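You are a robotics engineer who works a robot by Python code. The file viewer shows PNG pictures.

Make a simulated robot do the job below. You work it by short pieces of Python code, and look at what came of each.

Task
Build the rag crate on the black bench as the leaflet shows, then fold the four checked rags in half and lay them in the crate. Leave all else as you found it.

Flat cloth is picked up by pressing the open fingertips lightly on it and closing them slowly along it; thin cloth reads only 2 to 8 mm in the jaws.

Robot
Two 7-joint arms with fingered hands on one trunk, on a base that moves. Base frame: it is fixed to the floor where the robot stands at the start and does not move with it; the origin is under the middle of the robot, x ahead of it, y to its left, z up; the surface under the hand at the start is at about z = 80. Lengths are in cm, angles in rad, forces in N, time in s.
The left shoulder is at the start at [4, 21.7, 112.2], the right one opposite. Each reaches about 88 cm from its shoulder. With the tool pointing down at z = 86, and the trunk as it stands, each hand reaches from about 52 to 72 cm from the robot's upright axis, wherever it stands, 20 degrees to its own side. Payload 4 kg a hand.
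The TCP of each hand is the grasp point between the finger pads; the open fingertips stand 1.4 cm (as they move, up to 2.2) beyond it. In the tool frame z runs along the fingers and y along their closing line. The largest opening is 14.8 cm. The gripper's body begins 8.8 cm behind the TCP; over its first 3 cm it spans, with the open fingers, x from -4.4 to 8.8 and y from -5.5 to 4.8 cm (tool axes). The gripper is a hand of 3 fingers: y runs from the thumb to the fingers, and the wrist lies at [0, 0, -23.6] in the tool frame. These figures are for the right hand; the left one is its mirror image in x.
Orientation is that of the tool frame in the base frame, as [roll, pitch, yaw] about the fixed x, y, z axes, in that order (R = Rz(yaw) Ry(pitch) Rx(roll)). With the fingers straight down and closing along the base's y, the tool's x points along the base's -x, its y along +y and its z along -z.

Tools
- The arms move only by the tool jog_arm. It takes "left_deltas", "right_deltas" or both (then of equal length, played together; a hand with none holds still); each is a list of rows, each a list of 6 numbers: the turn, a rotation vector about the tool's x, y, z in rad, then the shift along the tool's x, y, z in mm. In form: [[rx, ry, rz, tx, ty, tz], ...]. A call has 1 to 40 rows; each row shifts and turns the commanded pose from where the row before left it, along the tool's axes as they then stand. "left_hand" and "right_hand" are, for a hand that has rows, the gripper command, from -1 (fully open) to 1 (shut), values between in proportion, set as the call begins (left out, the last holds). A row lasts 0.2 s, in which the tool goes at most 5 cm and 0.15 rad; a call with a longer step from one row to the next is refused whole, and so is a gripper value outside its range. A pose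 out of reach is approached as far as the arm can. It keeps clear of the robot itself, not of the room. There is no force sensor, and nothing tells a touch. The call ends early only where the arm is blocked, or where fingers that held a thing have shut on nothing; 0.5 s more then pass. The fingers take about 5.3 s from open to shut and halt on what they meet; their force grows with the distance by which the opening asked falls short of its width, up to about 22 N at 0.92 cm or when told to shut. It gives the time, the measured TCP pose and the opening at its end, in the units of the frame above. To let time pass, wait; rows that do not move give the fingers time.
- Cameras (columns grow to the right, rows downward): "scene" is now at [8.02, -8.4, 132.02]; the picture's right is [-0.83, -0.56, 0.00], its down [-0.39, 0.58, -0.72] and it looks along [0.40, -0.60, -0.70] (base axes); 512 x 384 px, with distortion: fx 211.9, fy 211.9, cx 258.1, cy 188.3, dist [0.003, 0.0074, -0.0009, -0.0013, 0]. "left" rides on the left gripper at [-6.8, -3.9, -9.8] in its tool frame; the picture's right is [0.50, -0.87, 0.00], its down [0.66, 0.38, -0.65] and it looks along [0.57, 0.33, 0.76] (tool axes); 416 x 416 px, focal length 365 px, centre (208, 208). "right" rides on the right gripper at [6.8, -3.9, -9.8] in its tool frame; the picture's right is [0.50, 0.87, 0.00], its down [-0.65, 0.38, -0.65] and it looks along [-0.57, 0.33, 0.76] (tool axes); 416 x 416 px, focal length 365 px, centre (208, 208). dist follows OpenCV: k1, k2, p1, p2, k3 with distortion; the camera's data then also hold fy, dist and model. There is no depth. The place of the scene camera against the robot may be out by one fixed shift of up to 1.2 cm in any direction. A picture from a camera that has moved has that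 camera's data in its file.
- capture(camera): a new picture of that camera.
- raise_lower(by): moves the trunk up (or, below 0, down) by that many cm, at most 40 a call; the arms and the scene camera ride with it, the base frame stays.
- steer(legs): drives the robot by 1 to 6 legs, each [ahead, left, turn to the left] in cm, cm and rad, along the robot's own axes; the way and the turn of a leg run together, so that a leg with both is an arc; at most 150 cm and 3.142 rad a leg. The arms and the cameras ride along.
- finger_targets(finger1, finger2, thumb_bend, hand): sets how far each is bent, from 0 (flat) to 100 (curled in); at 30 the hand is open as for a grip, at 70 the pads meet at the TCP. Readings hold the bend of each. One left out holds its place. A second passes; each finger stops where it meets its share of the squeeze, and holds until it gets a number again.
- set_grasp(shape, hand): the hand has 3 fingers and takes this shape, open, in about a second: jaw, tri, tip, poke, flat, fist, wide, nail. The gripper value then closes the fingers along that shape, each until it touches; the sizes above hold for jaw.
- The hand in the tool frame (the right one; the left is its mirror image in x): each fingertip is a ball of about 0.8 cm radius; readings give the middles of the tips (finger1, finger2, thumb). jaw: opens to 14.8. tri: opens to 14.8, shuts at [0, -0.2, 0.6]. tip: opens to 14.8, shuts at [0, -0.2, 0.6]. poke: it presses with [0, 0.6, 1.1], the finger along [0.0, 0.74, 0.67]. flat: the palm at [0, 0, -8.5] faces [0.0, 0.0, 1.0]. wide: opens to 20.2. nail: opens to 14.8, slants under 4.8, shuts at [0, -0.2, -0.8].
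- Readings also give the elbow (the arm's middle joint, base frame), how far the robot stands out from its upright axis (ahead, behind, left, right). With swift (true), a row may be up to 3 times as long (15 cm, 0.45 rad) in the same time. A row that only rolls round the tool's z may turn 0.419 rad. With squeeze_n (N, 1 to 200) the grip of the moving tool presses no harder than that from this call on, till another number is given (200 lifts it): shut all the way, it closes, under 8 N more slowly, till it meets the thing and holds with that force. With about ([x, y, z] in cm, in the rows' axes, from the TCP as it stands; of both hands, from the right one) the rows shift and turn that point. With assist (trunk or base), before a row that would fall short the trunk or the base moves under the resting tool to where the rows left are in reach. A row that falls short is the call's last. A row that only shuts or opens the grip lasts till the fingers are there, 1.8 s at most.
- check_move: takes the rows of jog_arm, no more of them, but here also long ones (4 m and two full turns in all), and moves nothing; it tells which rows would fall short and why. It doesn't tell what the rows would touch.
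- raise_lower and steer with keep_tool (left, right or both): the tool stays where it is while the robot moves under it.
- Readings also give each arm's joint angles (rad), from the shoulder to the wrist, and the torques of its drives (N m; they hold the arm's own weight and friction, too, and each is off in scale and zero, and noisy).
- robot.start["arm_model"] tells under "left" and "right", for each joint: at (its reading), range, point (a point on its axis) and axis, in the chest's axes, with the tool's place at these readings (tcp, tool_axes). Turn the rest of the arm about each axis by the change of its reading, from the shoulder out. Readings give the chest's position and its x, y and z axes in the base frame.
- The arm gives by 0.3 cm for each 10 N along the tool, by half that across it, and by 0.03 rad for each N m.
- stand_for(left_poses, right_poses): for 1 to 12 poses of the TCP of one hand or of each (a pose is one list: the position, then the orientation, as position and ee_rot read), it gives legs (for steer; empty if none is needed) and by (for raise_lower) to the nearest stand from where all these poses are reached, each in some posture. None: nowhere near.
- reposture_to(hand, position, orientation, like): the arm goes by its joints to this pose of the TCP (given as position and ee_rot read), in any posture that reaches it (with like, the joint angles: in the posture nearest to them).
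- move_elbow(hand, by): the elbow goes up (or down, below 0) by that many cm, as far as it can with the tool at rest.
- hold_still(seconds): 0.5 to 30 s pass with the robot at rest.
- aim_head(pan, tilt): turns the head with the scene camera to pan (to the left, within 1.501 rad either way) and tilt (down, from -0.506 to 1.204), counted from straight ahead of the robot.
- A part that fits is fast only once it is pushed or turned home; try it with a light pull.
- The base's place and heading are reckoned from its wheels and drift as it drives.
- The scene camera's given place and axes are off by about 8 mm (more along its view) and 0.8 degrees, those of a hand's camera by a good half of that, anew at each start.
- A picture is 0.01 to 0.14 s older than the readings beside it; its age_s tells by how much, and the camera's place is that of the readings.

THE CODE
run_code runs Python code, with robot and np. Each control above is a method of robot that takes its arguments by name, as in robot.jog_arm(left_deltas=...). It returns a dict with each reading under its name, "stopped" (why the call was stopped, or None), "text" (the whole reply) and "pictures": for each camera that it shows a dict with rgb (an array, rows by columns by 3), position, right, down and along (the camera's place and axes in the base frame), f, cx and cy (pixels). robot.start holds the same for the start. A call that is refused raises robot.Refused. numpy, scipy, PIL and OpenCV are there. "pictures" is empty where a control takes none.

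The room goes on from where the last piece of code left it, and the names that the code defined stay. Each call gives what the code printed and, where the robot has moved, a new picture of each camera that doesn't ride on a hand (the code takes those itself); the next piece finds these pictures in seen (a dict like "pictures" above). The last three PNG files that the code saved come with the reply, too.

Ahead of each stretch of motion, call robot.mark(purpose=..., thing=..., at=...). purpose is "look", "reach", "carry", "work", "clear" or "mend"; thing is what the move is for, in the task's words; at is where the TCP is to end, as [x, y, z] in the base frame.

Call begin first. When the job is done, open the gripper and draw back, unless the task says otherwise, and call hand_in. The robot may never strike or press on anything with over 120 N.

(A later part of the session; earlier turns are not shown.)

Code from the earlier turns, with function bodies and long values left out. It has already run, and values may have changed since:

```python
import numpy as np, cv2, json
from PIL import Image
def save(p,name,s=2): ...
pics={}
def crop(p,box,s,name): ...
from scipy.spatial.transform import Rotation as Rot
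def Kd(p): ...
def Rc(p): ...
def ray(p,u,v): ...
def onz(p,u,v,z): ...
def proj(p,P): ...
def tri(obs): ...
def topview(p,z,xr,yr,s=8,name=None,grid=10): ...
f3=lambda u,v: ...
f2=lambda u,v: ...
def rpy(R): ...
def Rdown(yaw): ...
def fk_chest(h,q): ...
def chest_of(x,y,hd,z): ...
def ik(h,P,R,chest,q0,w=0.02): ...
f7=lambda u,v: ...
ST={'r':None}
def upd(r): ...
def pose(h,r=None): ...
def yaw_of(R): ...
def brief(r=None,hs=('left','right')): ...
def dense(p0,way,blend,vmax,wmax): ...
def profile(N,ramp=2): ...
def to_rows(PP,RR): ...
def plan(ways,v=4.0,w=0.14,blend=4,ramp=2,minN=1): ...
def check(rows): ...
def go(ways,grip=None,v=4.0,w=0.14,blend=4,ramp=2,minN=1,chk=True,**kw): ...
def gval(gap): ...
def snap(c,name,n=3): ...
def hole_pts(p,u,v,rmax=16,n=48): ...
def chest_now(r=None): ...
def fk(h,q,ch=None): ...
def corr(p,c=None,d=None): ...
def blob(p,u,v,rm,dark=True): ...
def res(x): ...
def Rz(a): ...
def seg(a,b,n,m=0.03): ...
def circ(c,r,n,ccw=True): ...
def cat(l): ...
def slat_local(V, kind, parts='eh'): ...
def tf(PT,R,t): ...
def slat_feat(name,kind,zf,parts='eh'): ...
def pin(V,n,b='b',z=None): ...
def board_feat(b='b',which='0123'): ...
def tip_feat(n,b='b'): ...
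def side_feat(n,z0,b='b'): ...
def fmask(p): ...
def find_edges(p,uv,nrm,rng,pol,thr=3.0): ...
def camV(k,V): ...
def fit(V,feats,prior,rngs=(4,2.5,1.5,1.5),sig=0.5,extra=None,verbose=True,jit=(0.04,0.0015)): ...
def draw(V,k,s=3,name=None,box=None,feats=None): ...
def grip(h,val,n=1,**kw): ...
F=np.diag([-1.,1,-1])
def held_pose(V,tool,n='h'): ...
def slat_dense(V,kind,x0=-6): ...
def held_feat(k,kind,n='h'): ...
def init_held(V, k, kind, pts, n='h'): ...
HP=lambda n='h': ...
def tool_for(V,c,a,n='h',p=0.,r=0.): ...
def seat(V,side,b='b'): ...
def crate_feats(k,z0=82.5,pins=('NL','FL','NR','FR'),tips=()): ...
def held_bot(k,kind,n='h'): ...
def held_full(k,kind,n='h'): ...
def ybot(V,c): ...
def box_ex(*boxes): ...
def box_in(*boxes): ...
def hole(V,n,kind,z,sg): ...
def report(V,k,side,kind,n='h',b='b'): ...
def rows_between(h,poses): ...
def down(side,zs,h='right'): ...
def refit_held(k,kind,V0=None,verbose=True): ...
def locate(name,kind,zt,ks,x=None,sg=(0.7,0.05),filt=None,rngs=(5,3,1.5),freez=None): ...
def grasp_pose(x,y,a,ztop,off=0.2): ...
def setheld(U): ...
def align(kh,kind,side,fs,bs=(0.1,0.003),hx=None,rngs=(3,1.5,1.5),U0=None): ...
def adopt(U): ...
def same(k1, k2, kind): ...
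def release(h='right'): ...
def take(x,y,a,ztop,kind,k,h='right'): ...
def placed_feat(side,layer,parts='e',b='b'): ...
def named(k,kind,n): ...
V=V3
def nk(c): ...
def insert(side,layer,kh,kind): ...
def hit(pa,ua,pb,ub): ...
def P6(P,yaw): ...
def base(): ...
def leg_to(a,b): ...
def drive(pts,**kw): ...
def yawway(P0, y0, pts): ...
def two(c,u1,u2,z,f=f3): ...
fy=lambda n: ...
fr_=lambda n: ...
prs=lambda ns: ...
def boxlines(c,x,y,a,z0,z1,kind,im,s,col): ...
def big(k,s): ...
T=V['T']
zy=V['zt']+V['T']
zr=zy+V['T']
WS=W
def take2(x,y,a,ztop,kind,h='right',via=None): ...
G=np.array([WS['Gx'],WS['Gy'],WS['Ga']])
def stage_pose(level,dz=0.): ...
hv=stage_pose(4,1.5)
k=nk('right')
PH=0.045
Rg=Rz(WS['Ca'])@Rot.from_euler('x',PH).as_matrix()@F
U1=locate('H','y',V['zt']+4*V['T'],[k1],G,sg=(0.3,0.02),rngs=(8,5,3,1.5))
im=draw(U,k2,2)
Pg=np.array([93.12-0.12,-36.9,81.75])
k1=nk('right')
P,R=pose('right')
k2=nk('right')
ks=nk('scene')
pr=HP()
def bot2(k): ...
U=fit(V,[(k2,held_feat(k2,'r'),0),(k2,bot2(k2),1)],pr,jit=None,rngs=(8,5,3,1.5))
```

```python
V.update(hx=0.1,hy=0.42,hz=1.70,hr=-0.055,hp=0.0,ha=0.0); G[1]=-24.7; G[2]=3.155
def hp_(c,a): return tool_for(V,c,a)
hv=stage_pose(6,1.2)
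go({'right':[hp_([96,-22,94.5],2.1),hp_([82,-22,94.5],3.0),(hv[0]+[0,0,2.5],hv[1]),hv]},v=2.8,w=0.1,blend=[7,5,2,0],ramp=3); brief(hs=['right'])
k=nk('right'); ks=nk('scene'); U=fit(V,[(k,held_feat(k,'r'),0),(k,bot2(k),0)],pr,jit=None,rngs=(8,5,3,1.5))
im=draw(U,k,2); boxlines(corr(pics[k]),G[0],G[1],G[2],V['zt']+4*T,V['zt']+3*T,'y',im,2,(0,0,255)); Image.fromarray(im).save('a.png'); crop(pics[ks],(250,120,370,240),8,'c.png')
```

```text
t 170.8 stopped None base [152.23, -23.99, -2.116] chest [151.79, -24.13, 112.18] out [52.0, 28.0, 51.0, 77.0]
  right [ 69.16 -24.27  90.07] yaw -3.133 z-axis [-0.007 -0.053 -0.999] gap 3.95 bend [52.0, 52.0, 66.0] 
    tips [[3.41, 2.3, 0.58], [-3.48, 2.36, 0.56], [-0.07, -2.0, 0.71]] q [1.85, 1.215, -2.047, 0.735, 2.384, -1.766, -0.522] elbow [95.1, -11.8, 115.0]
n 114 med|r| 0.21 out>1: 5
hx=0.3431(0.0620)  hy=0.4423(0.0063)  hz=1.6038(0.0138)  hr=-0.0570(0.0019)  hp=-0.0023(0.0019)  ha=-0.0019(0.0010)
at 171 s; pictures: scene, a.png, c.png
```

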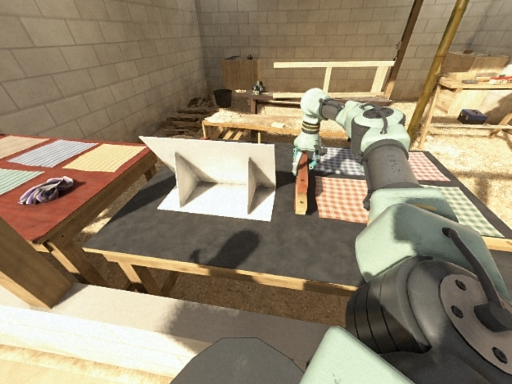

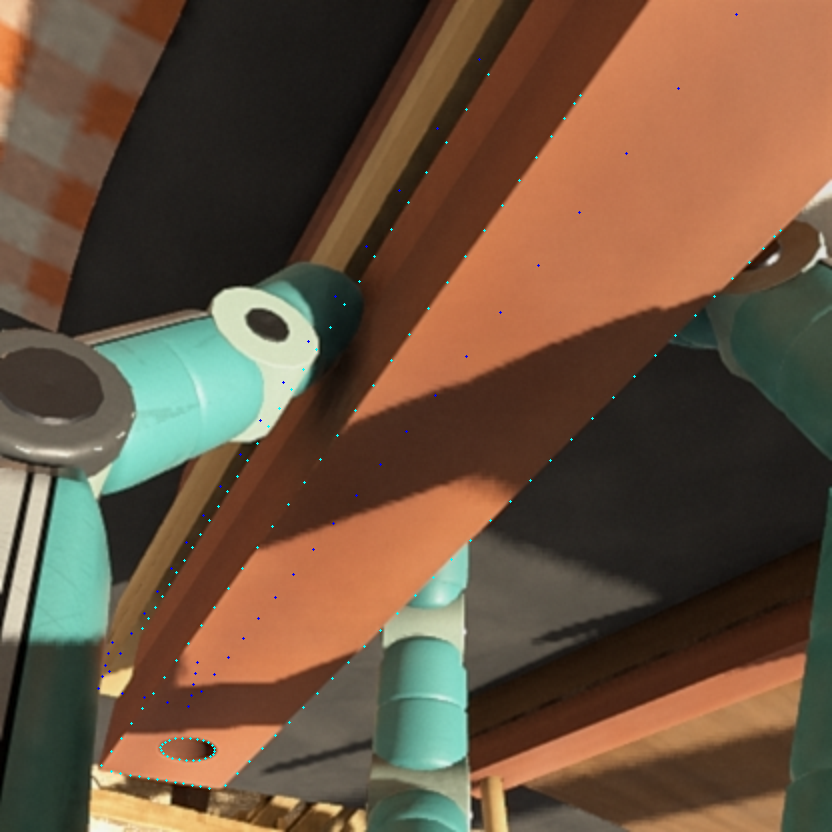

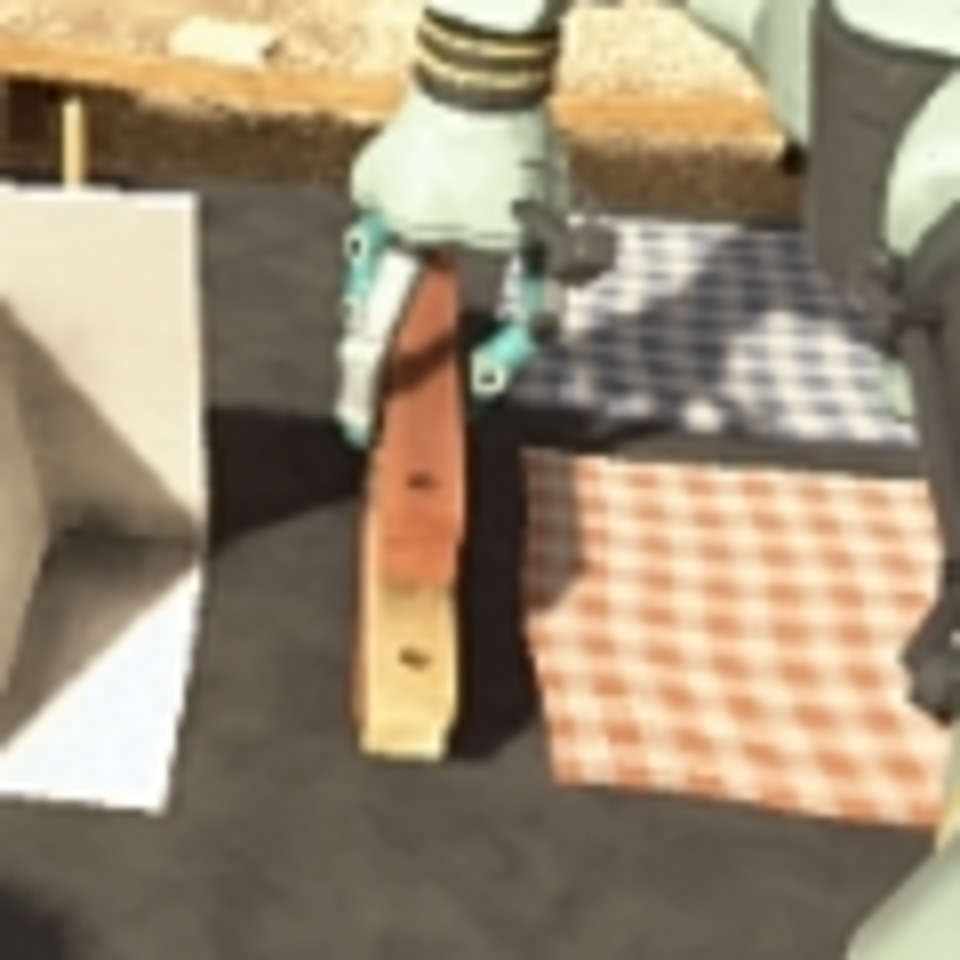

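```python
G[1]=-24.66; V['hz']=1.65
go({'right':[stage_pose(6)]},v=0.6); brief(hs=['right'])
robot.mark(purpose='clear',thing='red slats',at=[G[0]+2,G[1],96])
release(); k1=nk('right')
P,R=pose('right'); g=grasp_pose(WS['Ox']+0.1,WS['Oy'],WS['Oa'],zy,off=0.1)
robot.mark(purpose='reach',thing='yellow slat',at=[float(x) for x in g[0]])
go({'right':[(P+[0,-0.4,1],R),(P+[0,-0.4,7],Rdown(3.15)),(g[0]+[-2,-5,10],Rdown(1.75)),(g[0]+[0,0,4.5],g[1])]},v=4,w=0.13,blend=[0.4,2,4,0]); brief(hs=['right'])
k2=nk('right'); ks=nk('scene'); print(k1,k2,ks)
U=locate('O','y',zy,[k2],(WS['Ox'],WS['Oy'],WS['Oa']),rngs=(8,5,3,1.5))
Image.fromarray(np.hstack([big(k1,2),draw(U,k2,2)])).save('a.png'); crop(pics[ks],(250,120,370,240),8,'c.png')
```

```text
t 172.2 stopped None base [152.23, -23.99, -2.116] chest [151.83, -24.12, 112.19] out [52.0, 28.0, 51.0, 77.0]
  right [ 69.23 -24.34  88.98] yaw -3.126 z-axis [ 0.003 -0.06  -0.998] gap 3.95 bend [52.0, 52.0, 66.0] 
    tips [[3.42, 2.34, 0.54], [-3.51, 2.29, 0.53], [-0.07, -2.0, 0.71]] q [1.808, 1.21, -2.035, 0.714, 2.402, -1.744, -0.555] elbow [95.1, -12.1, 114.4]
t 177.3 stopped None base [152.22, -23.99, -2.116] chest [151.87, -24.03, 112.23] out [52.0, 28.0, 51.0, 84.0]
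  right [88.79 18.3  86.41] yaw 1.578 z-axis [-0.002  0.007 -1.   ] gap 7.17 bend [43.0, 43.0, 51.0] 
    tips [[4.93, 2.86, 0.58], [-5.08, 2.85, 0.6], [0.02, -4.14, 0.47]] q [2.012, 2.274, -1.531, 1.325, 2.063, -2.358, 0.887] elbow [116.0, 15.8, 103.1]
r59 r60 s61
n 76 med|r| 0.30 out>1: 0
Ox=88.6766(0.0063)  Oy=18.1966(0.0165)  Oa=1.5789(0.0007)
at 177 s; pictures: scene, a.png, c.png
```

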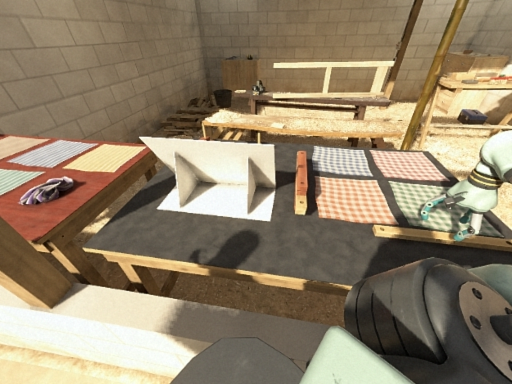

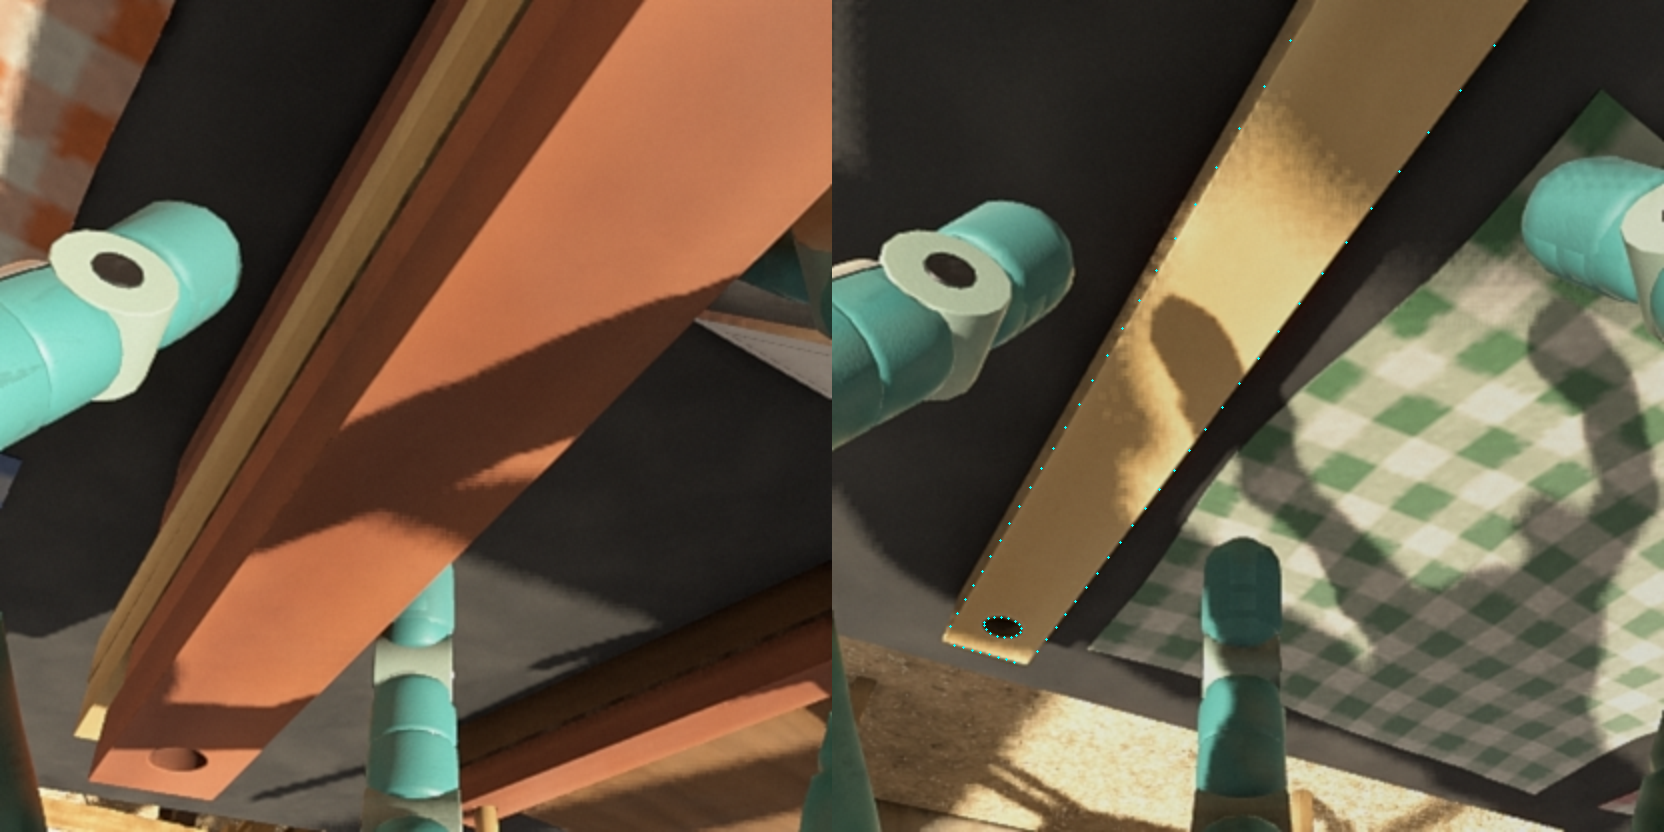

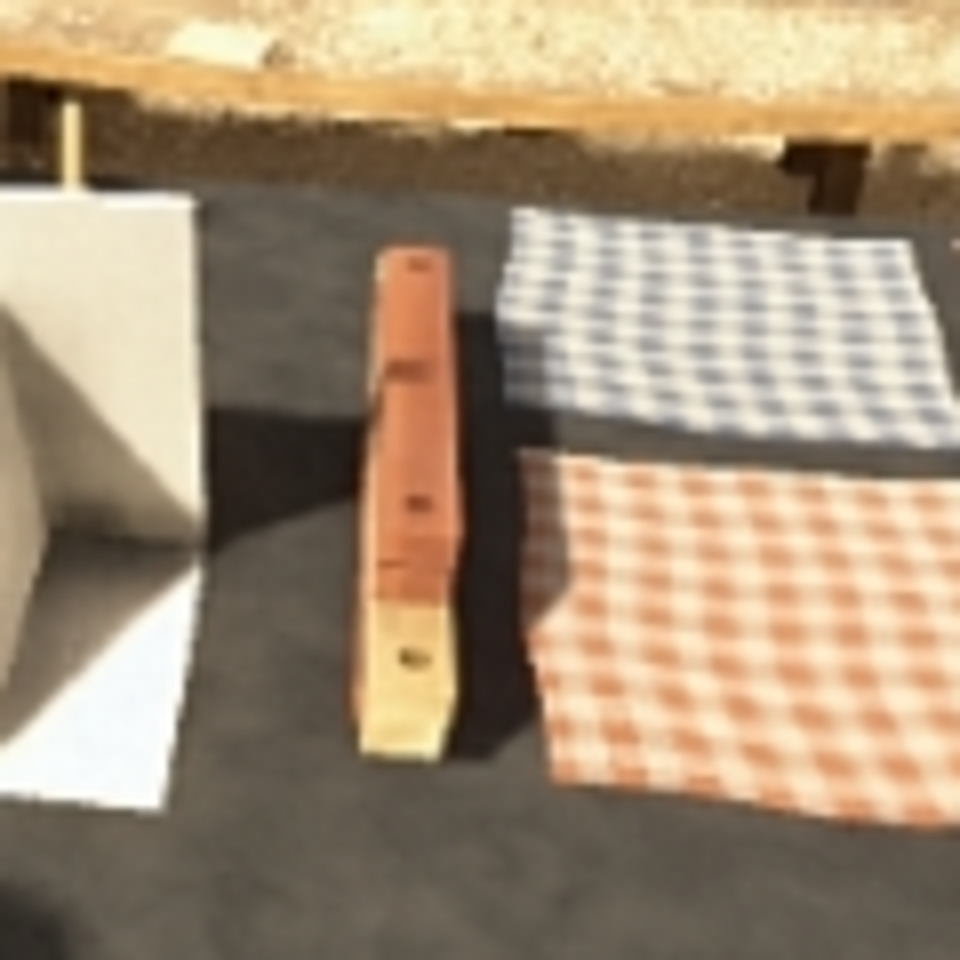

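```python
take2(88.68,18.35,1.579,zy+0.15,'y')
assert abs(V['hy']-0.25)<0.4 and abs(V['ha'])<0.03
P,R=pose('right')
robot.mark(purpose='carry',thing='yellow slat',at=[36.9,-60.8,85.5])
go({'right':[(P+[0,0,6],R),([101,-6,98],Rdown(1.85)),([111.5,-48,100],Rdown(2.3))]},v=4,w=0.1,blend=[4,10,0],ramp=3); brief(hs=['right'])
kA=nk('right'); ks=nk('scene'); U=refit_held(kA,'y'); setheld(U); draw(U,kA,2,'a.png'); save(pics[ks],'c.png',2)
```

```text
t 179.9 stopped None base [152.23, -23.99, -2.116] chest [151.86, -24.03, 112.26] out [52.0, 28.0, 51.0, 84.0]
  right [88.53 18.38 81.93] yaw 1.578 z-axis [ 0.  0. -1.] gap 3.95 bend [52.0, 52.0, 66.0] 
    tips [[3.44, 2.38, 0.64], [-3.52, 2.41, 0.56], [-0.08, -1.81, 0.73]] q [2.157, 2.295, -1.621, 1.281, 1.92, -2.3, 0.791] elbow [115.8, 14.6, 99.9]
n 88 med|r| 0.11 out>1: 2
hx=-0.0872(0.0818)  hy=0.3215(0.0155)  hz=-0.2284(0.0412)  hr=-0.0256(0.0090)  hp=0.0003(0.0021)  ha=-0.0002(0.0010)
t 185.6 stopped None base [152.23, -23.99, -2.116] chest [151.86, -24.18, 112.29] out [52.0, 28.0, 51.0, 54.0]
  right [111.59 -48.01 100.24] yaw 2.301 z-axis [ 0.001  0.001 -1.   ] gap 3.92 bend [52.0, 52.0, 66.0] 
    tips [[3.44, 2.38, 0.64], [-3.52, 2.41, 0.56], [-0.08, -1.81, 0.73]] q [1.728, 0.838, -1.375, 2.059, 2.621, -2.25, 2.363] elbow [96.3, -25.5, 117.0]
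n 111 med|r| 0.17 out>1: 0
hx=-0.0046(0.0847)  hy=0.3271(0.0061)  hz=-0.2982(0.0175)  hr=-0.0115(0.0031)  hp=-0.0008(0.0019)  ha=-0.0014(0.0008)
at 186 s; pictures: scene, a.png, c.png
```

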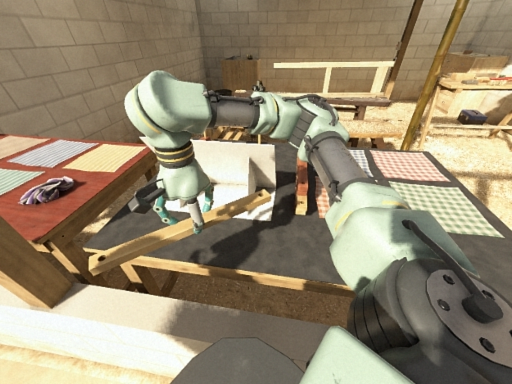

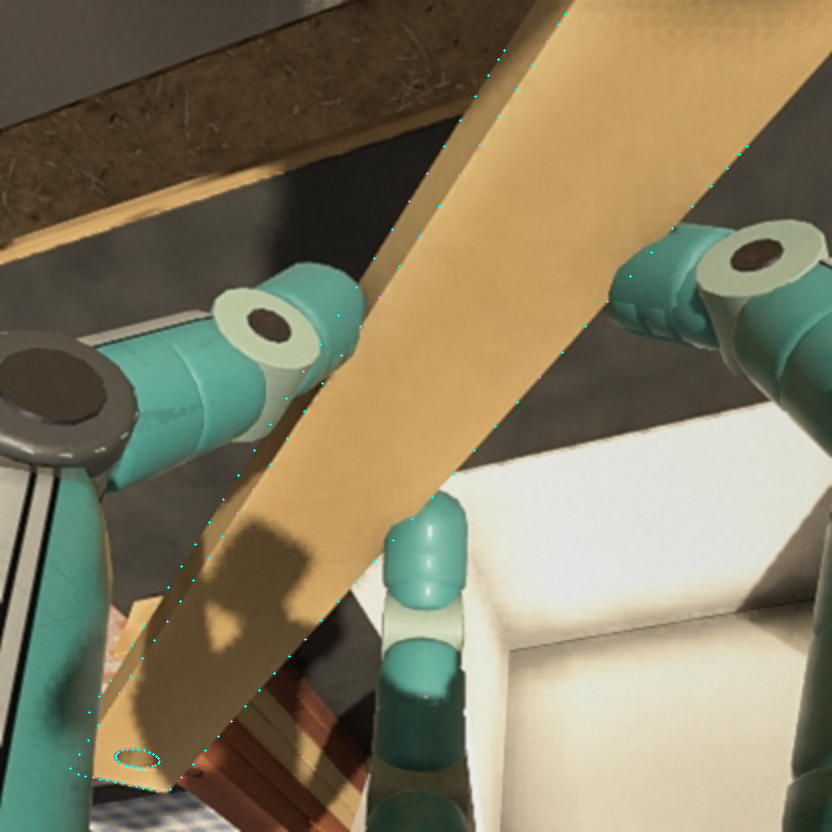

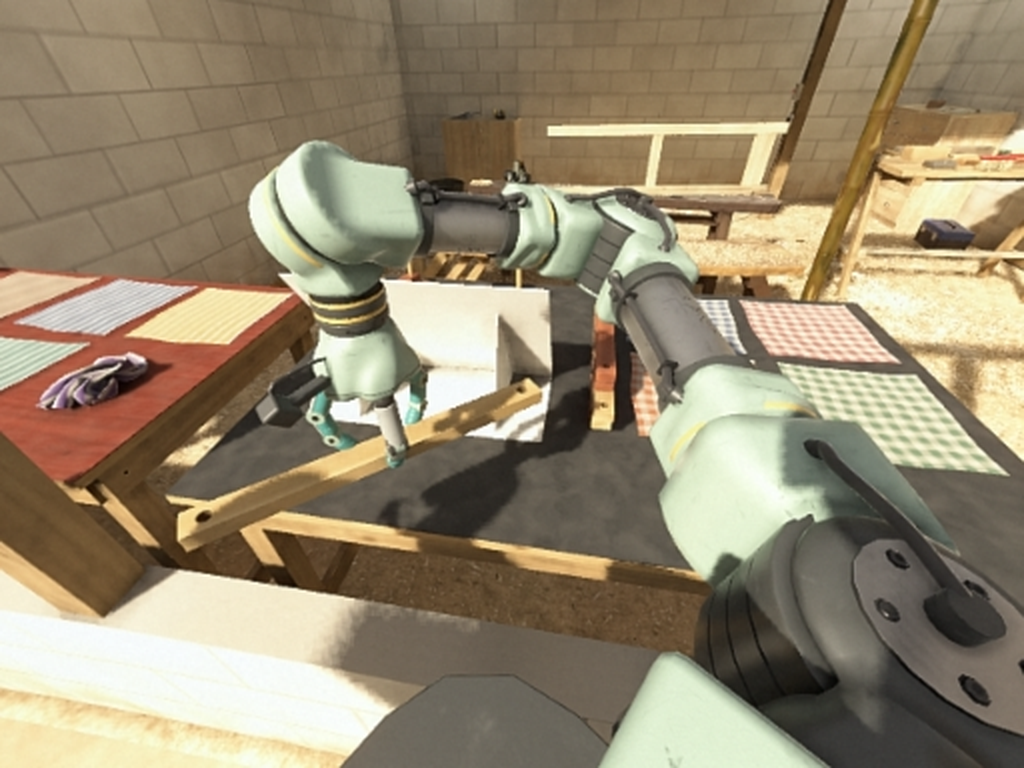

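```python
robot.mark(purpose='carry',thing='yellow slat',at=[36.9,-60.8,85.5])
drive([(186,14,-1.571),(186,62,-1.571)]); brief(hs=['right'])
k=nk('right'); same(kA,k,'y')
assert ST['r']['stopped'] is None
drive([(125,124,0),(60,125,0)]); brief(hs=['right'])
k=nk('right'); same(kA,k,'y'); save(pics[k],'a.png')
```

```text
[[-46.252  22.568   0.545]
 [-48.     -0.01    0.   ]]
t 191.1 stopped None base [184.24, 60.75, -1.552] chest [184.18, 60.38, 112.29] out [52.0, 28.0, 51.0, 54.0]
  right [162.77  18.67 100.19] yaw 2.863 z-axis [ 0.002  0.001 -1.   ] gap 3.92 bend [52.0, 52.0, 66.0] 
    tips [[3.44, 2.38, 0.64], [-3.52, 2.41, 0.56], [-0.08, -1.81, 0.73]] q [1.726, 0.838, -1.374, 2.054, 2.62, -2.25, 2.36] elbow [137.9, 29.7, 116.9]
change in hand [ 0.017  0.024 -0.067  0.009 -0.003 -0.002]
[[-95.925   4.043   1.552]
 [-65.      1.      0.   ]]
t 199.8 stopped None base [61.77, 130.0, -0.052] chest [62.6, 129.88, 112.14] out [52.0, 28.0, 51.0, 54.0]
  right [102.6  105.93 100.16] yaw -1.913 z-axis [ 0.002  0.001 -1.   ] gap 3.92 bend [52.0, 52.0, 66.0] 
    tips [[3.44, 2.38, 0.64], [-3.52, 2.41, 0.56], [-0.08, -1.81, 0.73]] q [1.731, 0.841, -1.374, 2.068, 2.623, -2.246, 2.367] elbow [90.1, 81.7, 117.1]
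change in hand [ 0.027  0.029 -0.004 -0.016 -0.    -0.   ]
at 200 s; pictures: scene, a.png
```

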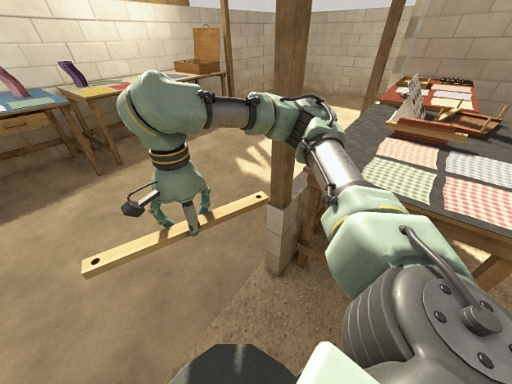

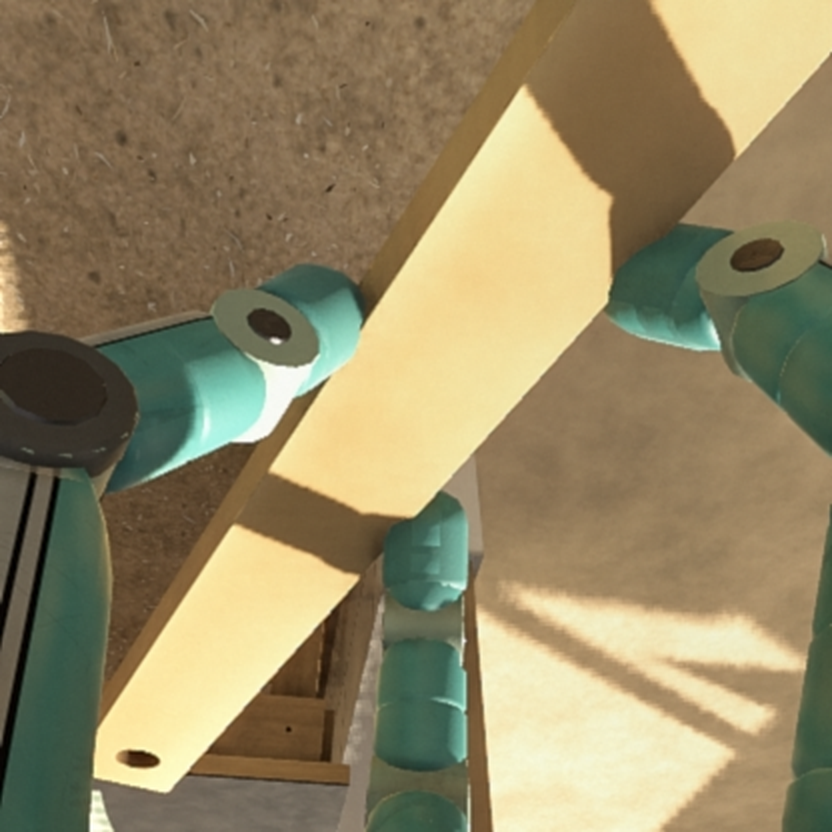

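```python
drive([(-8,74,0),(-8,-12,0.12)]); brief()
upd(robot.aim_head(pan=-0.6,tilt=0.65)); ks=nk('scene'); k=nk('right'); print(ks,k); save(pics[ks],'c.png',3); save(pics[k],'a.png')
```

```text
[[-68.298 -57.801   0.052]
 [ -5.16  -85.897   0.12 ]]
t 209.2 stopped None base [-5.3, -9.7, 0.14] chest [-4.82, -9.54, 112.14] out [52.0, 28.0, 51.0, 54.0]
  left [34.17 14.   97.53] yaw 0.135 z-axis [-0.     0.002 -1.   ] gap 14.8 bend [30.0, 30.0, 30.0] 
    tips [[-7.05, 4.08, 0.59], [7.1, 4.1, 0.58], [0.07, -8.18, 0.56]] q [1.943, 0.733, -1.752, 2.058, -1.873, 1.822, -0.853] elbow [19.8, 38.2, 122.3]
  right [ 38.83 -25.91 100.1 ] yaw -1.732 z-axis [ 0.001  0.002 -1.   ] gap 3.92 bend [52.0, 52.0, 66.0] 
    tips [[3.44, 2.38, 0.64], [-3.52, 2.41, 0.56], [-0.08, -1.81, 0.73]] q [1.731, 0.841, -1.374, 2.066, 2.623, -2.246, 2.367] elbow [30.8, -52.0, 117.0]
s67 r68
at 210 s; pictures: scene, c.png, a.png
```

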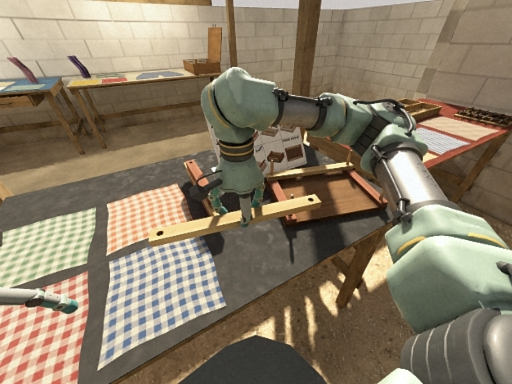

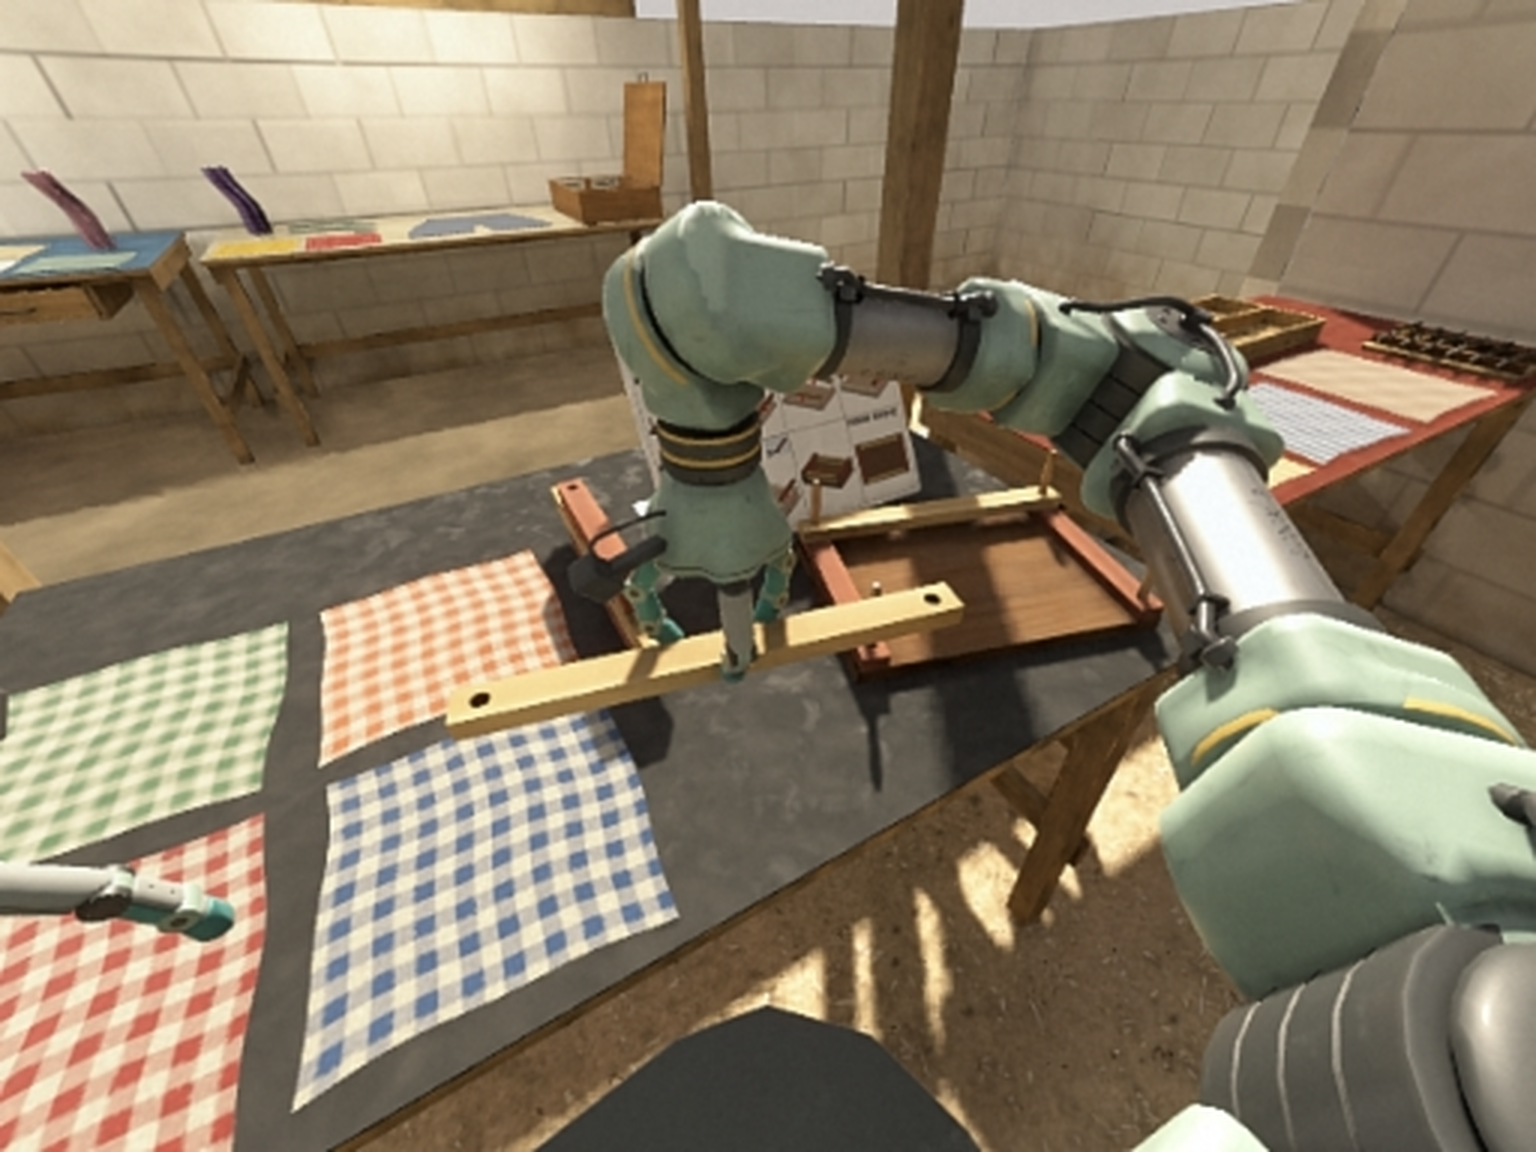

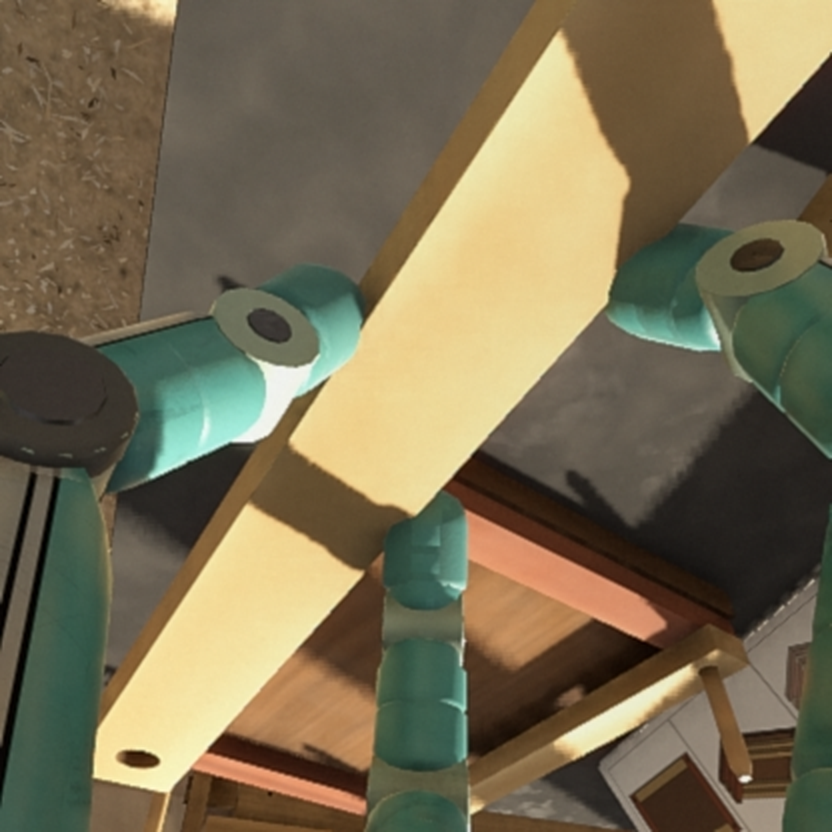

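```python
c=corr(pics['s67']); cr=corr(pics['r68'])
print('edge',[onz(c,*f3(*uv),80.05) for uv in [(330,1152),(700,938),(1140,690)]],[onz(cr,*f2(*uv),80.05) for uv in [(177,5),(142,305)]])
print('NL tip',onz(c,*f3(876,586),V['zp']),pin(V,'NL'),'FL tip',onz(c,*f3(816,481),V['zp']),onz(cr,*f2(745,778),V['zp']),pin(V,'FL'),'FR',onz(c,*f3(1054,450),V['zp']),pin(V,'FR'))
print('pile far hole',onz(c,*f3(572,487),80.05+6*T))
print('old edge',[onz(corr(pics['s10']),*f3(*uv),80.05) for uv in [(890,1028),(1281,755)]])
```

```text
edge [array([28.597,  6.203, 80.05 ]), array([ 29.489, -18.393,  80.05 ]), array([ 31.17 , -69.981,  80.05 ])] [array([ 30.245, -27.192,  80.05 ]), array([ 30.867, -40.645,  80.05 ])]
NL tip [ 47.211 -45.429  92.224] [ 41.839 -44.624  92.224] FL tip [ 68.662 -50.762  92.224] [ 68.804 -50.752  92.224] [ 62.875 -51.083  92.224] FR [ 60.758 -83.98   92.224] [ 52.897 -83.579  92.224]
pile far hole [ 85.092 -23.043  90.45 ]
old edge [array([ 24.911, -41.461,  80.05 ]), array([ 24.621, -87.619,  80.05 ])]
at 210 s; pictures: none, as the robot has not moved
```

```python
drive([(6.8,-18.5,0.22)]); brief()
ks=nk('scene'); k=nk('right'); print(ks,k); save(pics[ks],'c.png',3); save(pics[k],'a.png')
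V.update(bx=53.96,by=-64.6,ba=-0.243)
fs=[(k,placed_feat('L',1),1),(k,placed_feat('F',2),1),(k,placed_feat('R',1),1)]+crate_feats(k,86,tips=['FL','FR','NL','NR'])
draw(V,k,3,'a.png',feats=fs);
```

```text
[[ 10.331 -10.839   0.078]]
t 212.6 stopped None base [6.65, -18.6, 0.213] chest [7.06, -18.23, 112.14] out [52.0, 28.0, 51.0, 54.0]
  left [43.97  8.44 97.54] yaw 0.217 z-axis [-0.     0.002 -1.   ] gap 14.8 bend [30.0, 30.0, 30.0] 
    tips [[-7.05, 4.08, 0.59], [7.1, 4.1, 0.58], [0.07, -8.18, 0.56]] q [1.943, 0.733, -1.752, 2.059, -1.873, 1.822, -0.853] elbow [27.7, 31.3, 122.3]
  right [ 51.91 -30.94 100.15] yaw -1.650 z-axis [ 0.001  0.002 -1.   ] gap 3.92 bend [52.0, 52.0, 66.0] 
    tips [[3.44, 2.38, 0.64], [-3.52, 2.41, 0.56], [-0.08, -1.81, 0.73]] q [1.731, 0.841, -1.374, 2.068, 2.623, -2.246, 2.367] elbow [46.2, -57.7, 117.1]
s69 r70
at 213 s; pictures: scene, c.png, a.png
```

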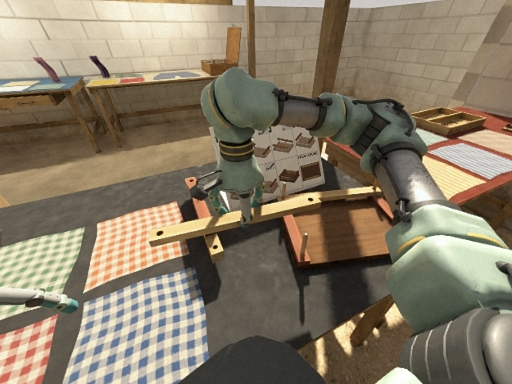

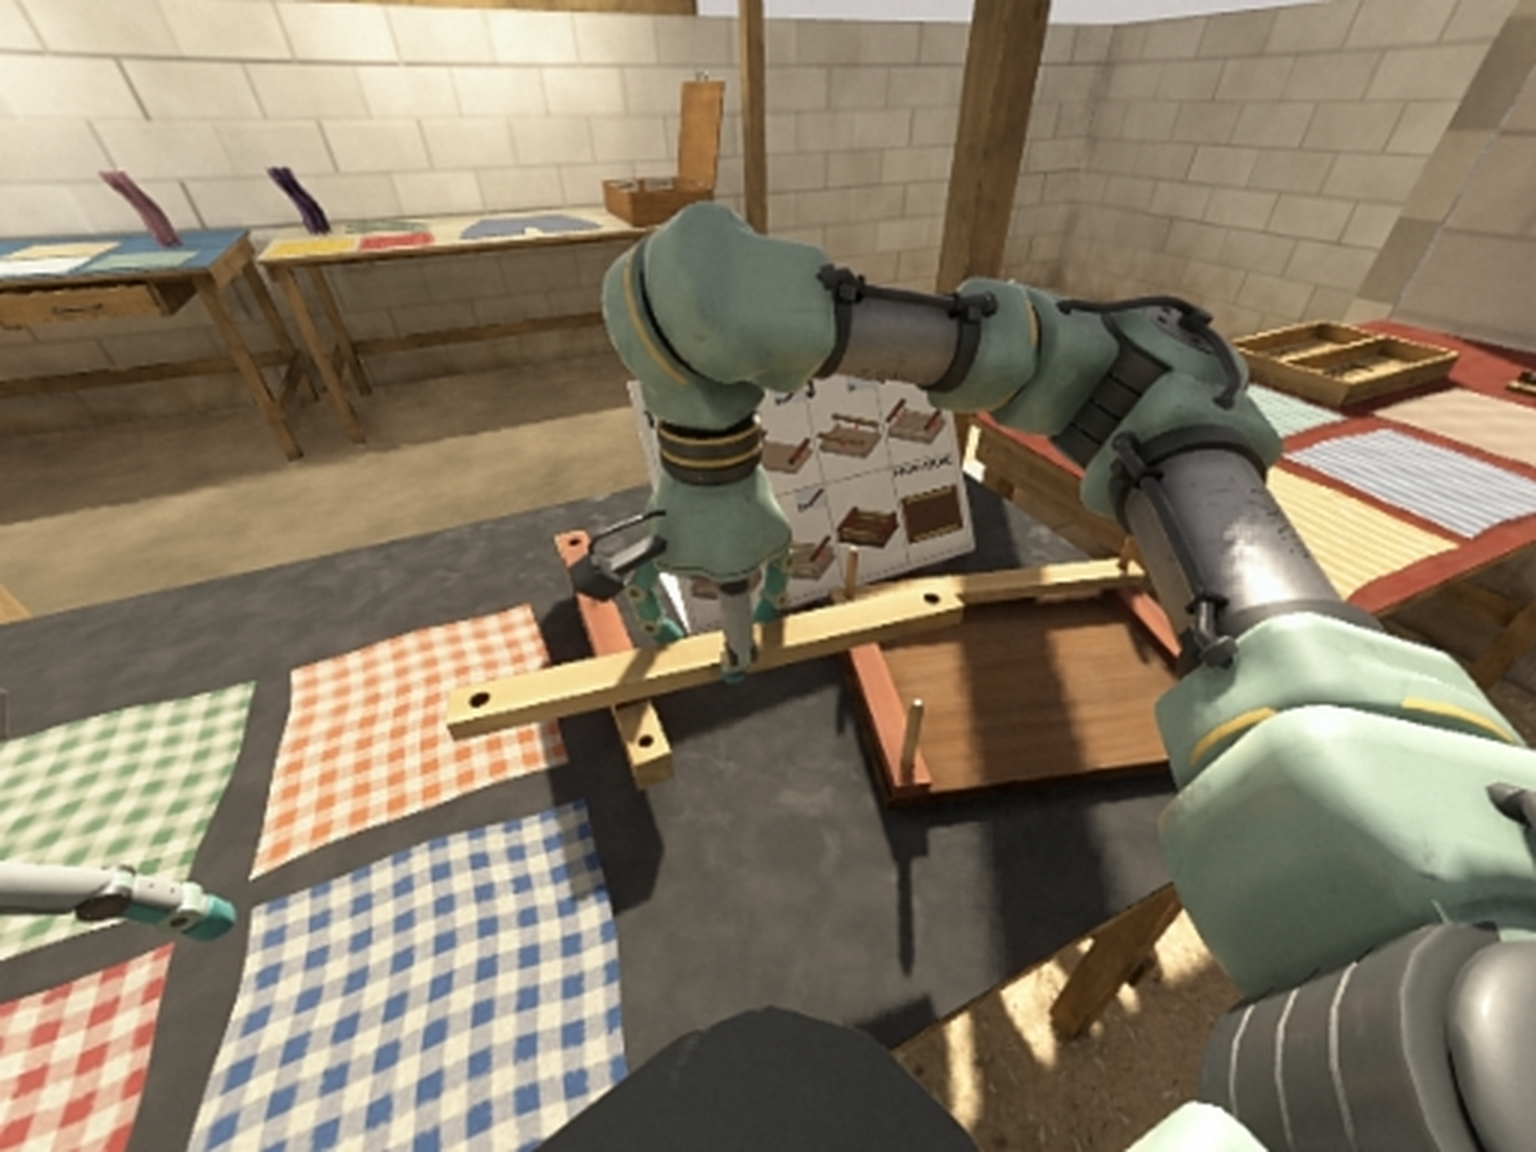

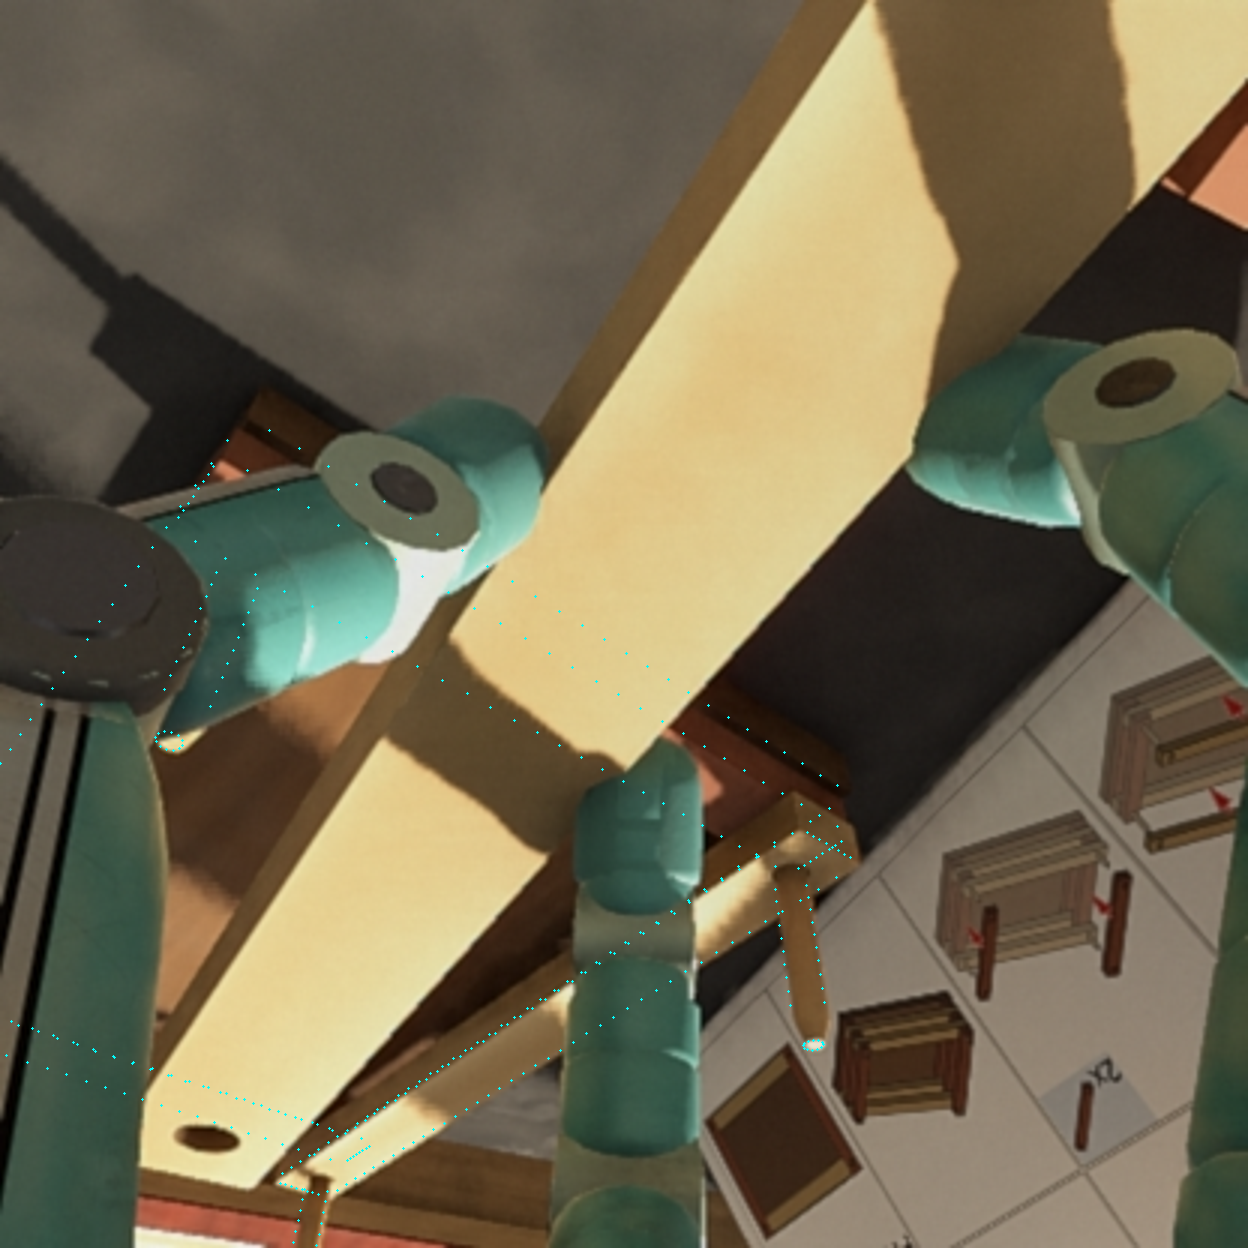

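```python
PINS={'L':('NL','FL'),'R':('NR','FR'),'N':('NR','NL'),'F':('FR','FL'),'n':('NL','NR'),'f':('FL','FR')}
def seat(V,side,b='b'):
    a,c=PINS[side]; A,C=pin(V,a,b),pin(V,c,b); return (A+C)/2,np.arctan2(C[1]-A[1],C[0]-A[0])
def report(V,k,side,kind,n='h',b='b'):
    t,R=held_pose(V,pics[k]['tool'],n); c,a=seat(V,side,b); out=[]
    for sg,m in zip((-1,1),PINS[side]):
        h=t+R@[sg*V['S'+kind]/2,0,-V['T']]; out.append(Rz(a).T@(h-pin(V,m,b))); print(m,'hole(bottom)-tip along,left,up',out[-1])
    print('slat rpy',Rot.from_matrix(Rz(a).T@R).as_euler('xyz')); return np.array(out)
f70=[('r70',placed_feat('F',2),1,box_in((232,260,290,325),(105,320,190,400))),('r70',tip_feat('FL'),1),('r70',side_feat('FL',86.5),0),('r70',tip_feat('NL'),1,box_in((50,244,65,255))),('r70',side_feat('FR',86.5),0),('r70',board_feat(which='23'),0,box_in((68,135,105,158),(230,230,285,268)))]
U=fit(V,f70,dict(bx=(None,0.5),by=(None,0.5),ba=(None,0.02)),rngs=(4,2,1.5),jit=None)
for n in ('bx','by','ba'): V[n]=U[n]
c,a=seat(V,'n'); hov=tool_for(V,[c[0],c[1],94.9],a)
robot.mark(purpose='carry',thing='yellow slat',at=[float(x) for x in tool_for(V,[c[0],c[1],85.5],a)[0]])
go({'right':[(hov[0]+[0,0,2.5],hov[1]),hov]},v=3.5,w=0.1,blend=2); brief(hs=['right'])
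kh=nk('right'); ks=nk('scene'); print(kh,ks)
def all_feats(k,layers,z0,tips=()): return [(k,placed_feat(s,l),1) for s,l in layers]+crate_feats(k,z0,tips=tips)
U=refit_held(kh,'y'); draw(U,kh,3,'a.png',feats=U['feats']+all_feats(kh,[('R',1),('F',2)],86,['FR']));
report(U,kh,'n','y'); draw(U,ks,6,'c.png',box=(260,140,480,310),feats=all_feats(ks,[('L',1),('R',1),('F',2)],86)+[(ks,held_full(kh,'y'),0)]);
```

```text
n 123 med|r| 0.19 out>1: 2
bx=54.1466(0.0104)  by=-64.7034(0.0150)  ba=-0.2394(0.0007)
t 215.5 stopped None base [6.64, -18.59, 0.213] chest [7.0, -18.4, 112.06] out [52.0, 28.0, 51.0, 65.0]
  right [ 43.17 -62.07  95.18] yaw -1.803 z-axis [ 0.009  0.002 -1.   ] gap 3.92 bend [52.0, 52.0, 66.0] 
    tips [[3.44, 2.38, 0.64], [-3.52, 2.41, 0.56], [-0.08, -1.81, 0.73]] q [1.681, 1.772, -1.412, 2.152, 2.503, -2.251, 1.653] elbow [18.8, -75.1, 112.1]
r71 s72
n 113 med|r| 0.15 out>1: 4
hx=0.0977(0.0784)  hy=0.4066(0.0067)  hz=-0.3116(0.0179)  hr=-0.0147(0.0034)  hp=0.0007(0.0018)  ha=-0.0011(0.0008)
NL hole(bottom)-tip along,left,up [0.13  0.004 0.995]
NR hole(bottom)-tip along,left,up [0.129 0.224 0.834]
slat rpy [-0.006  0.005  0.006]
at 215 s; pictures: scene, a.png, c.png
```

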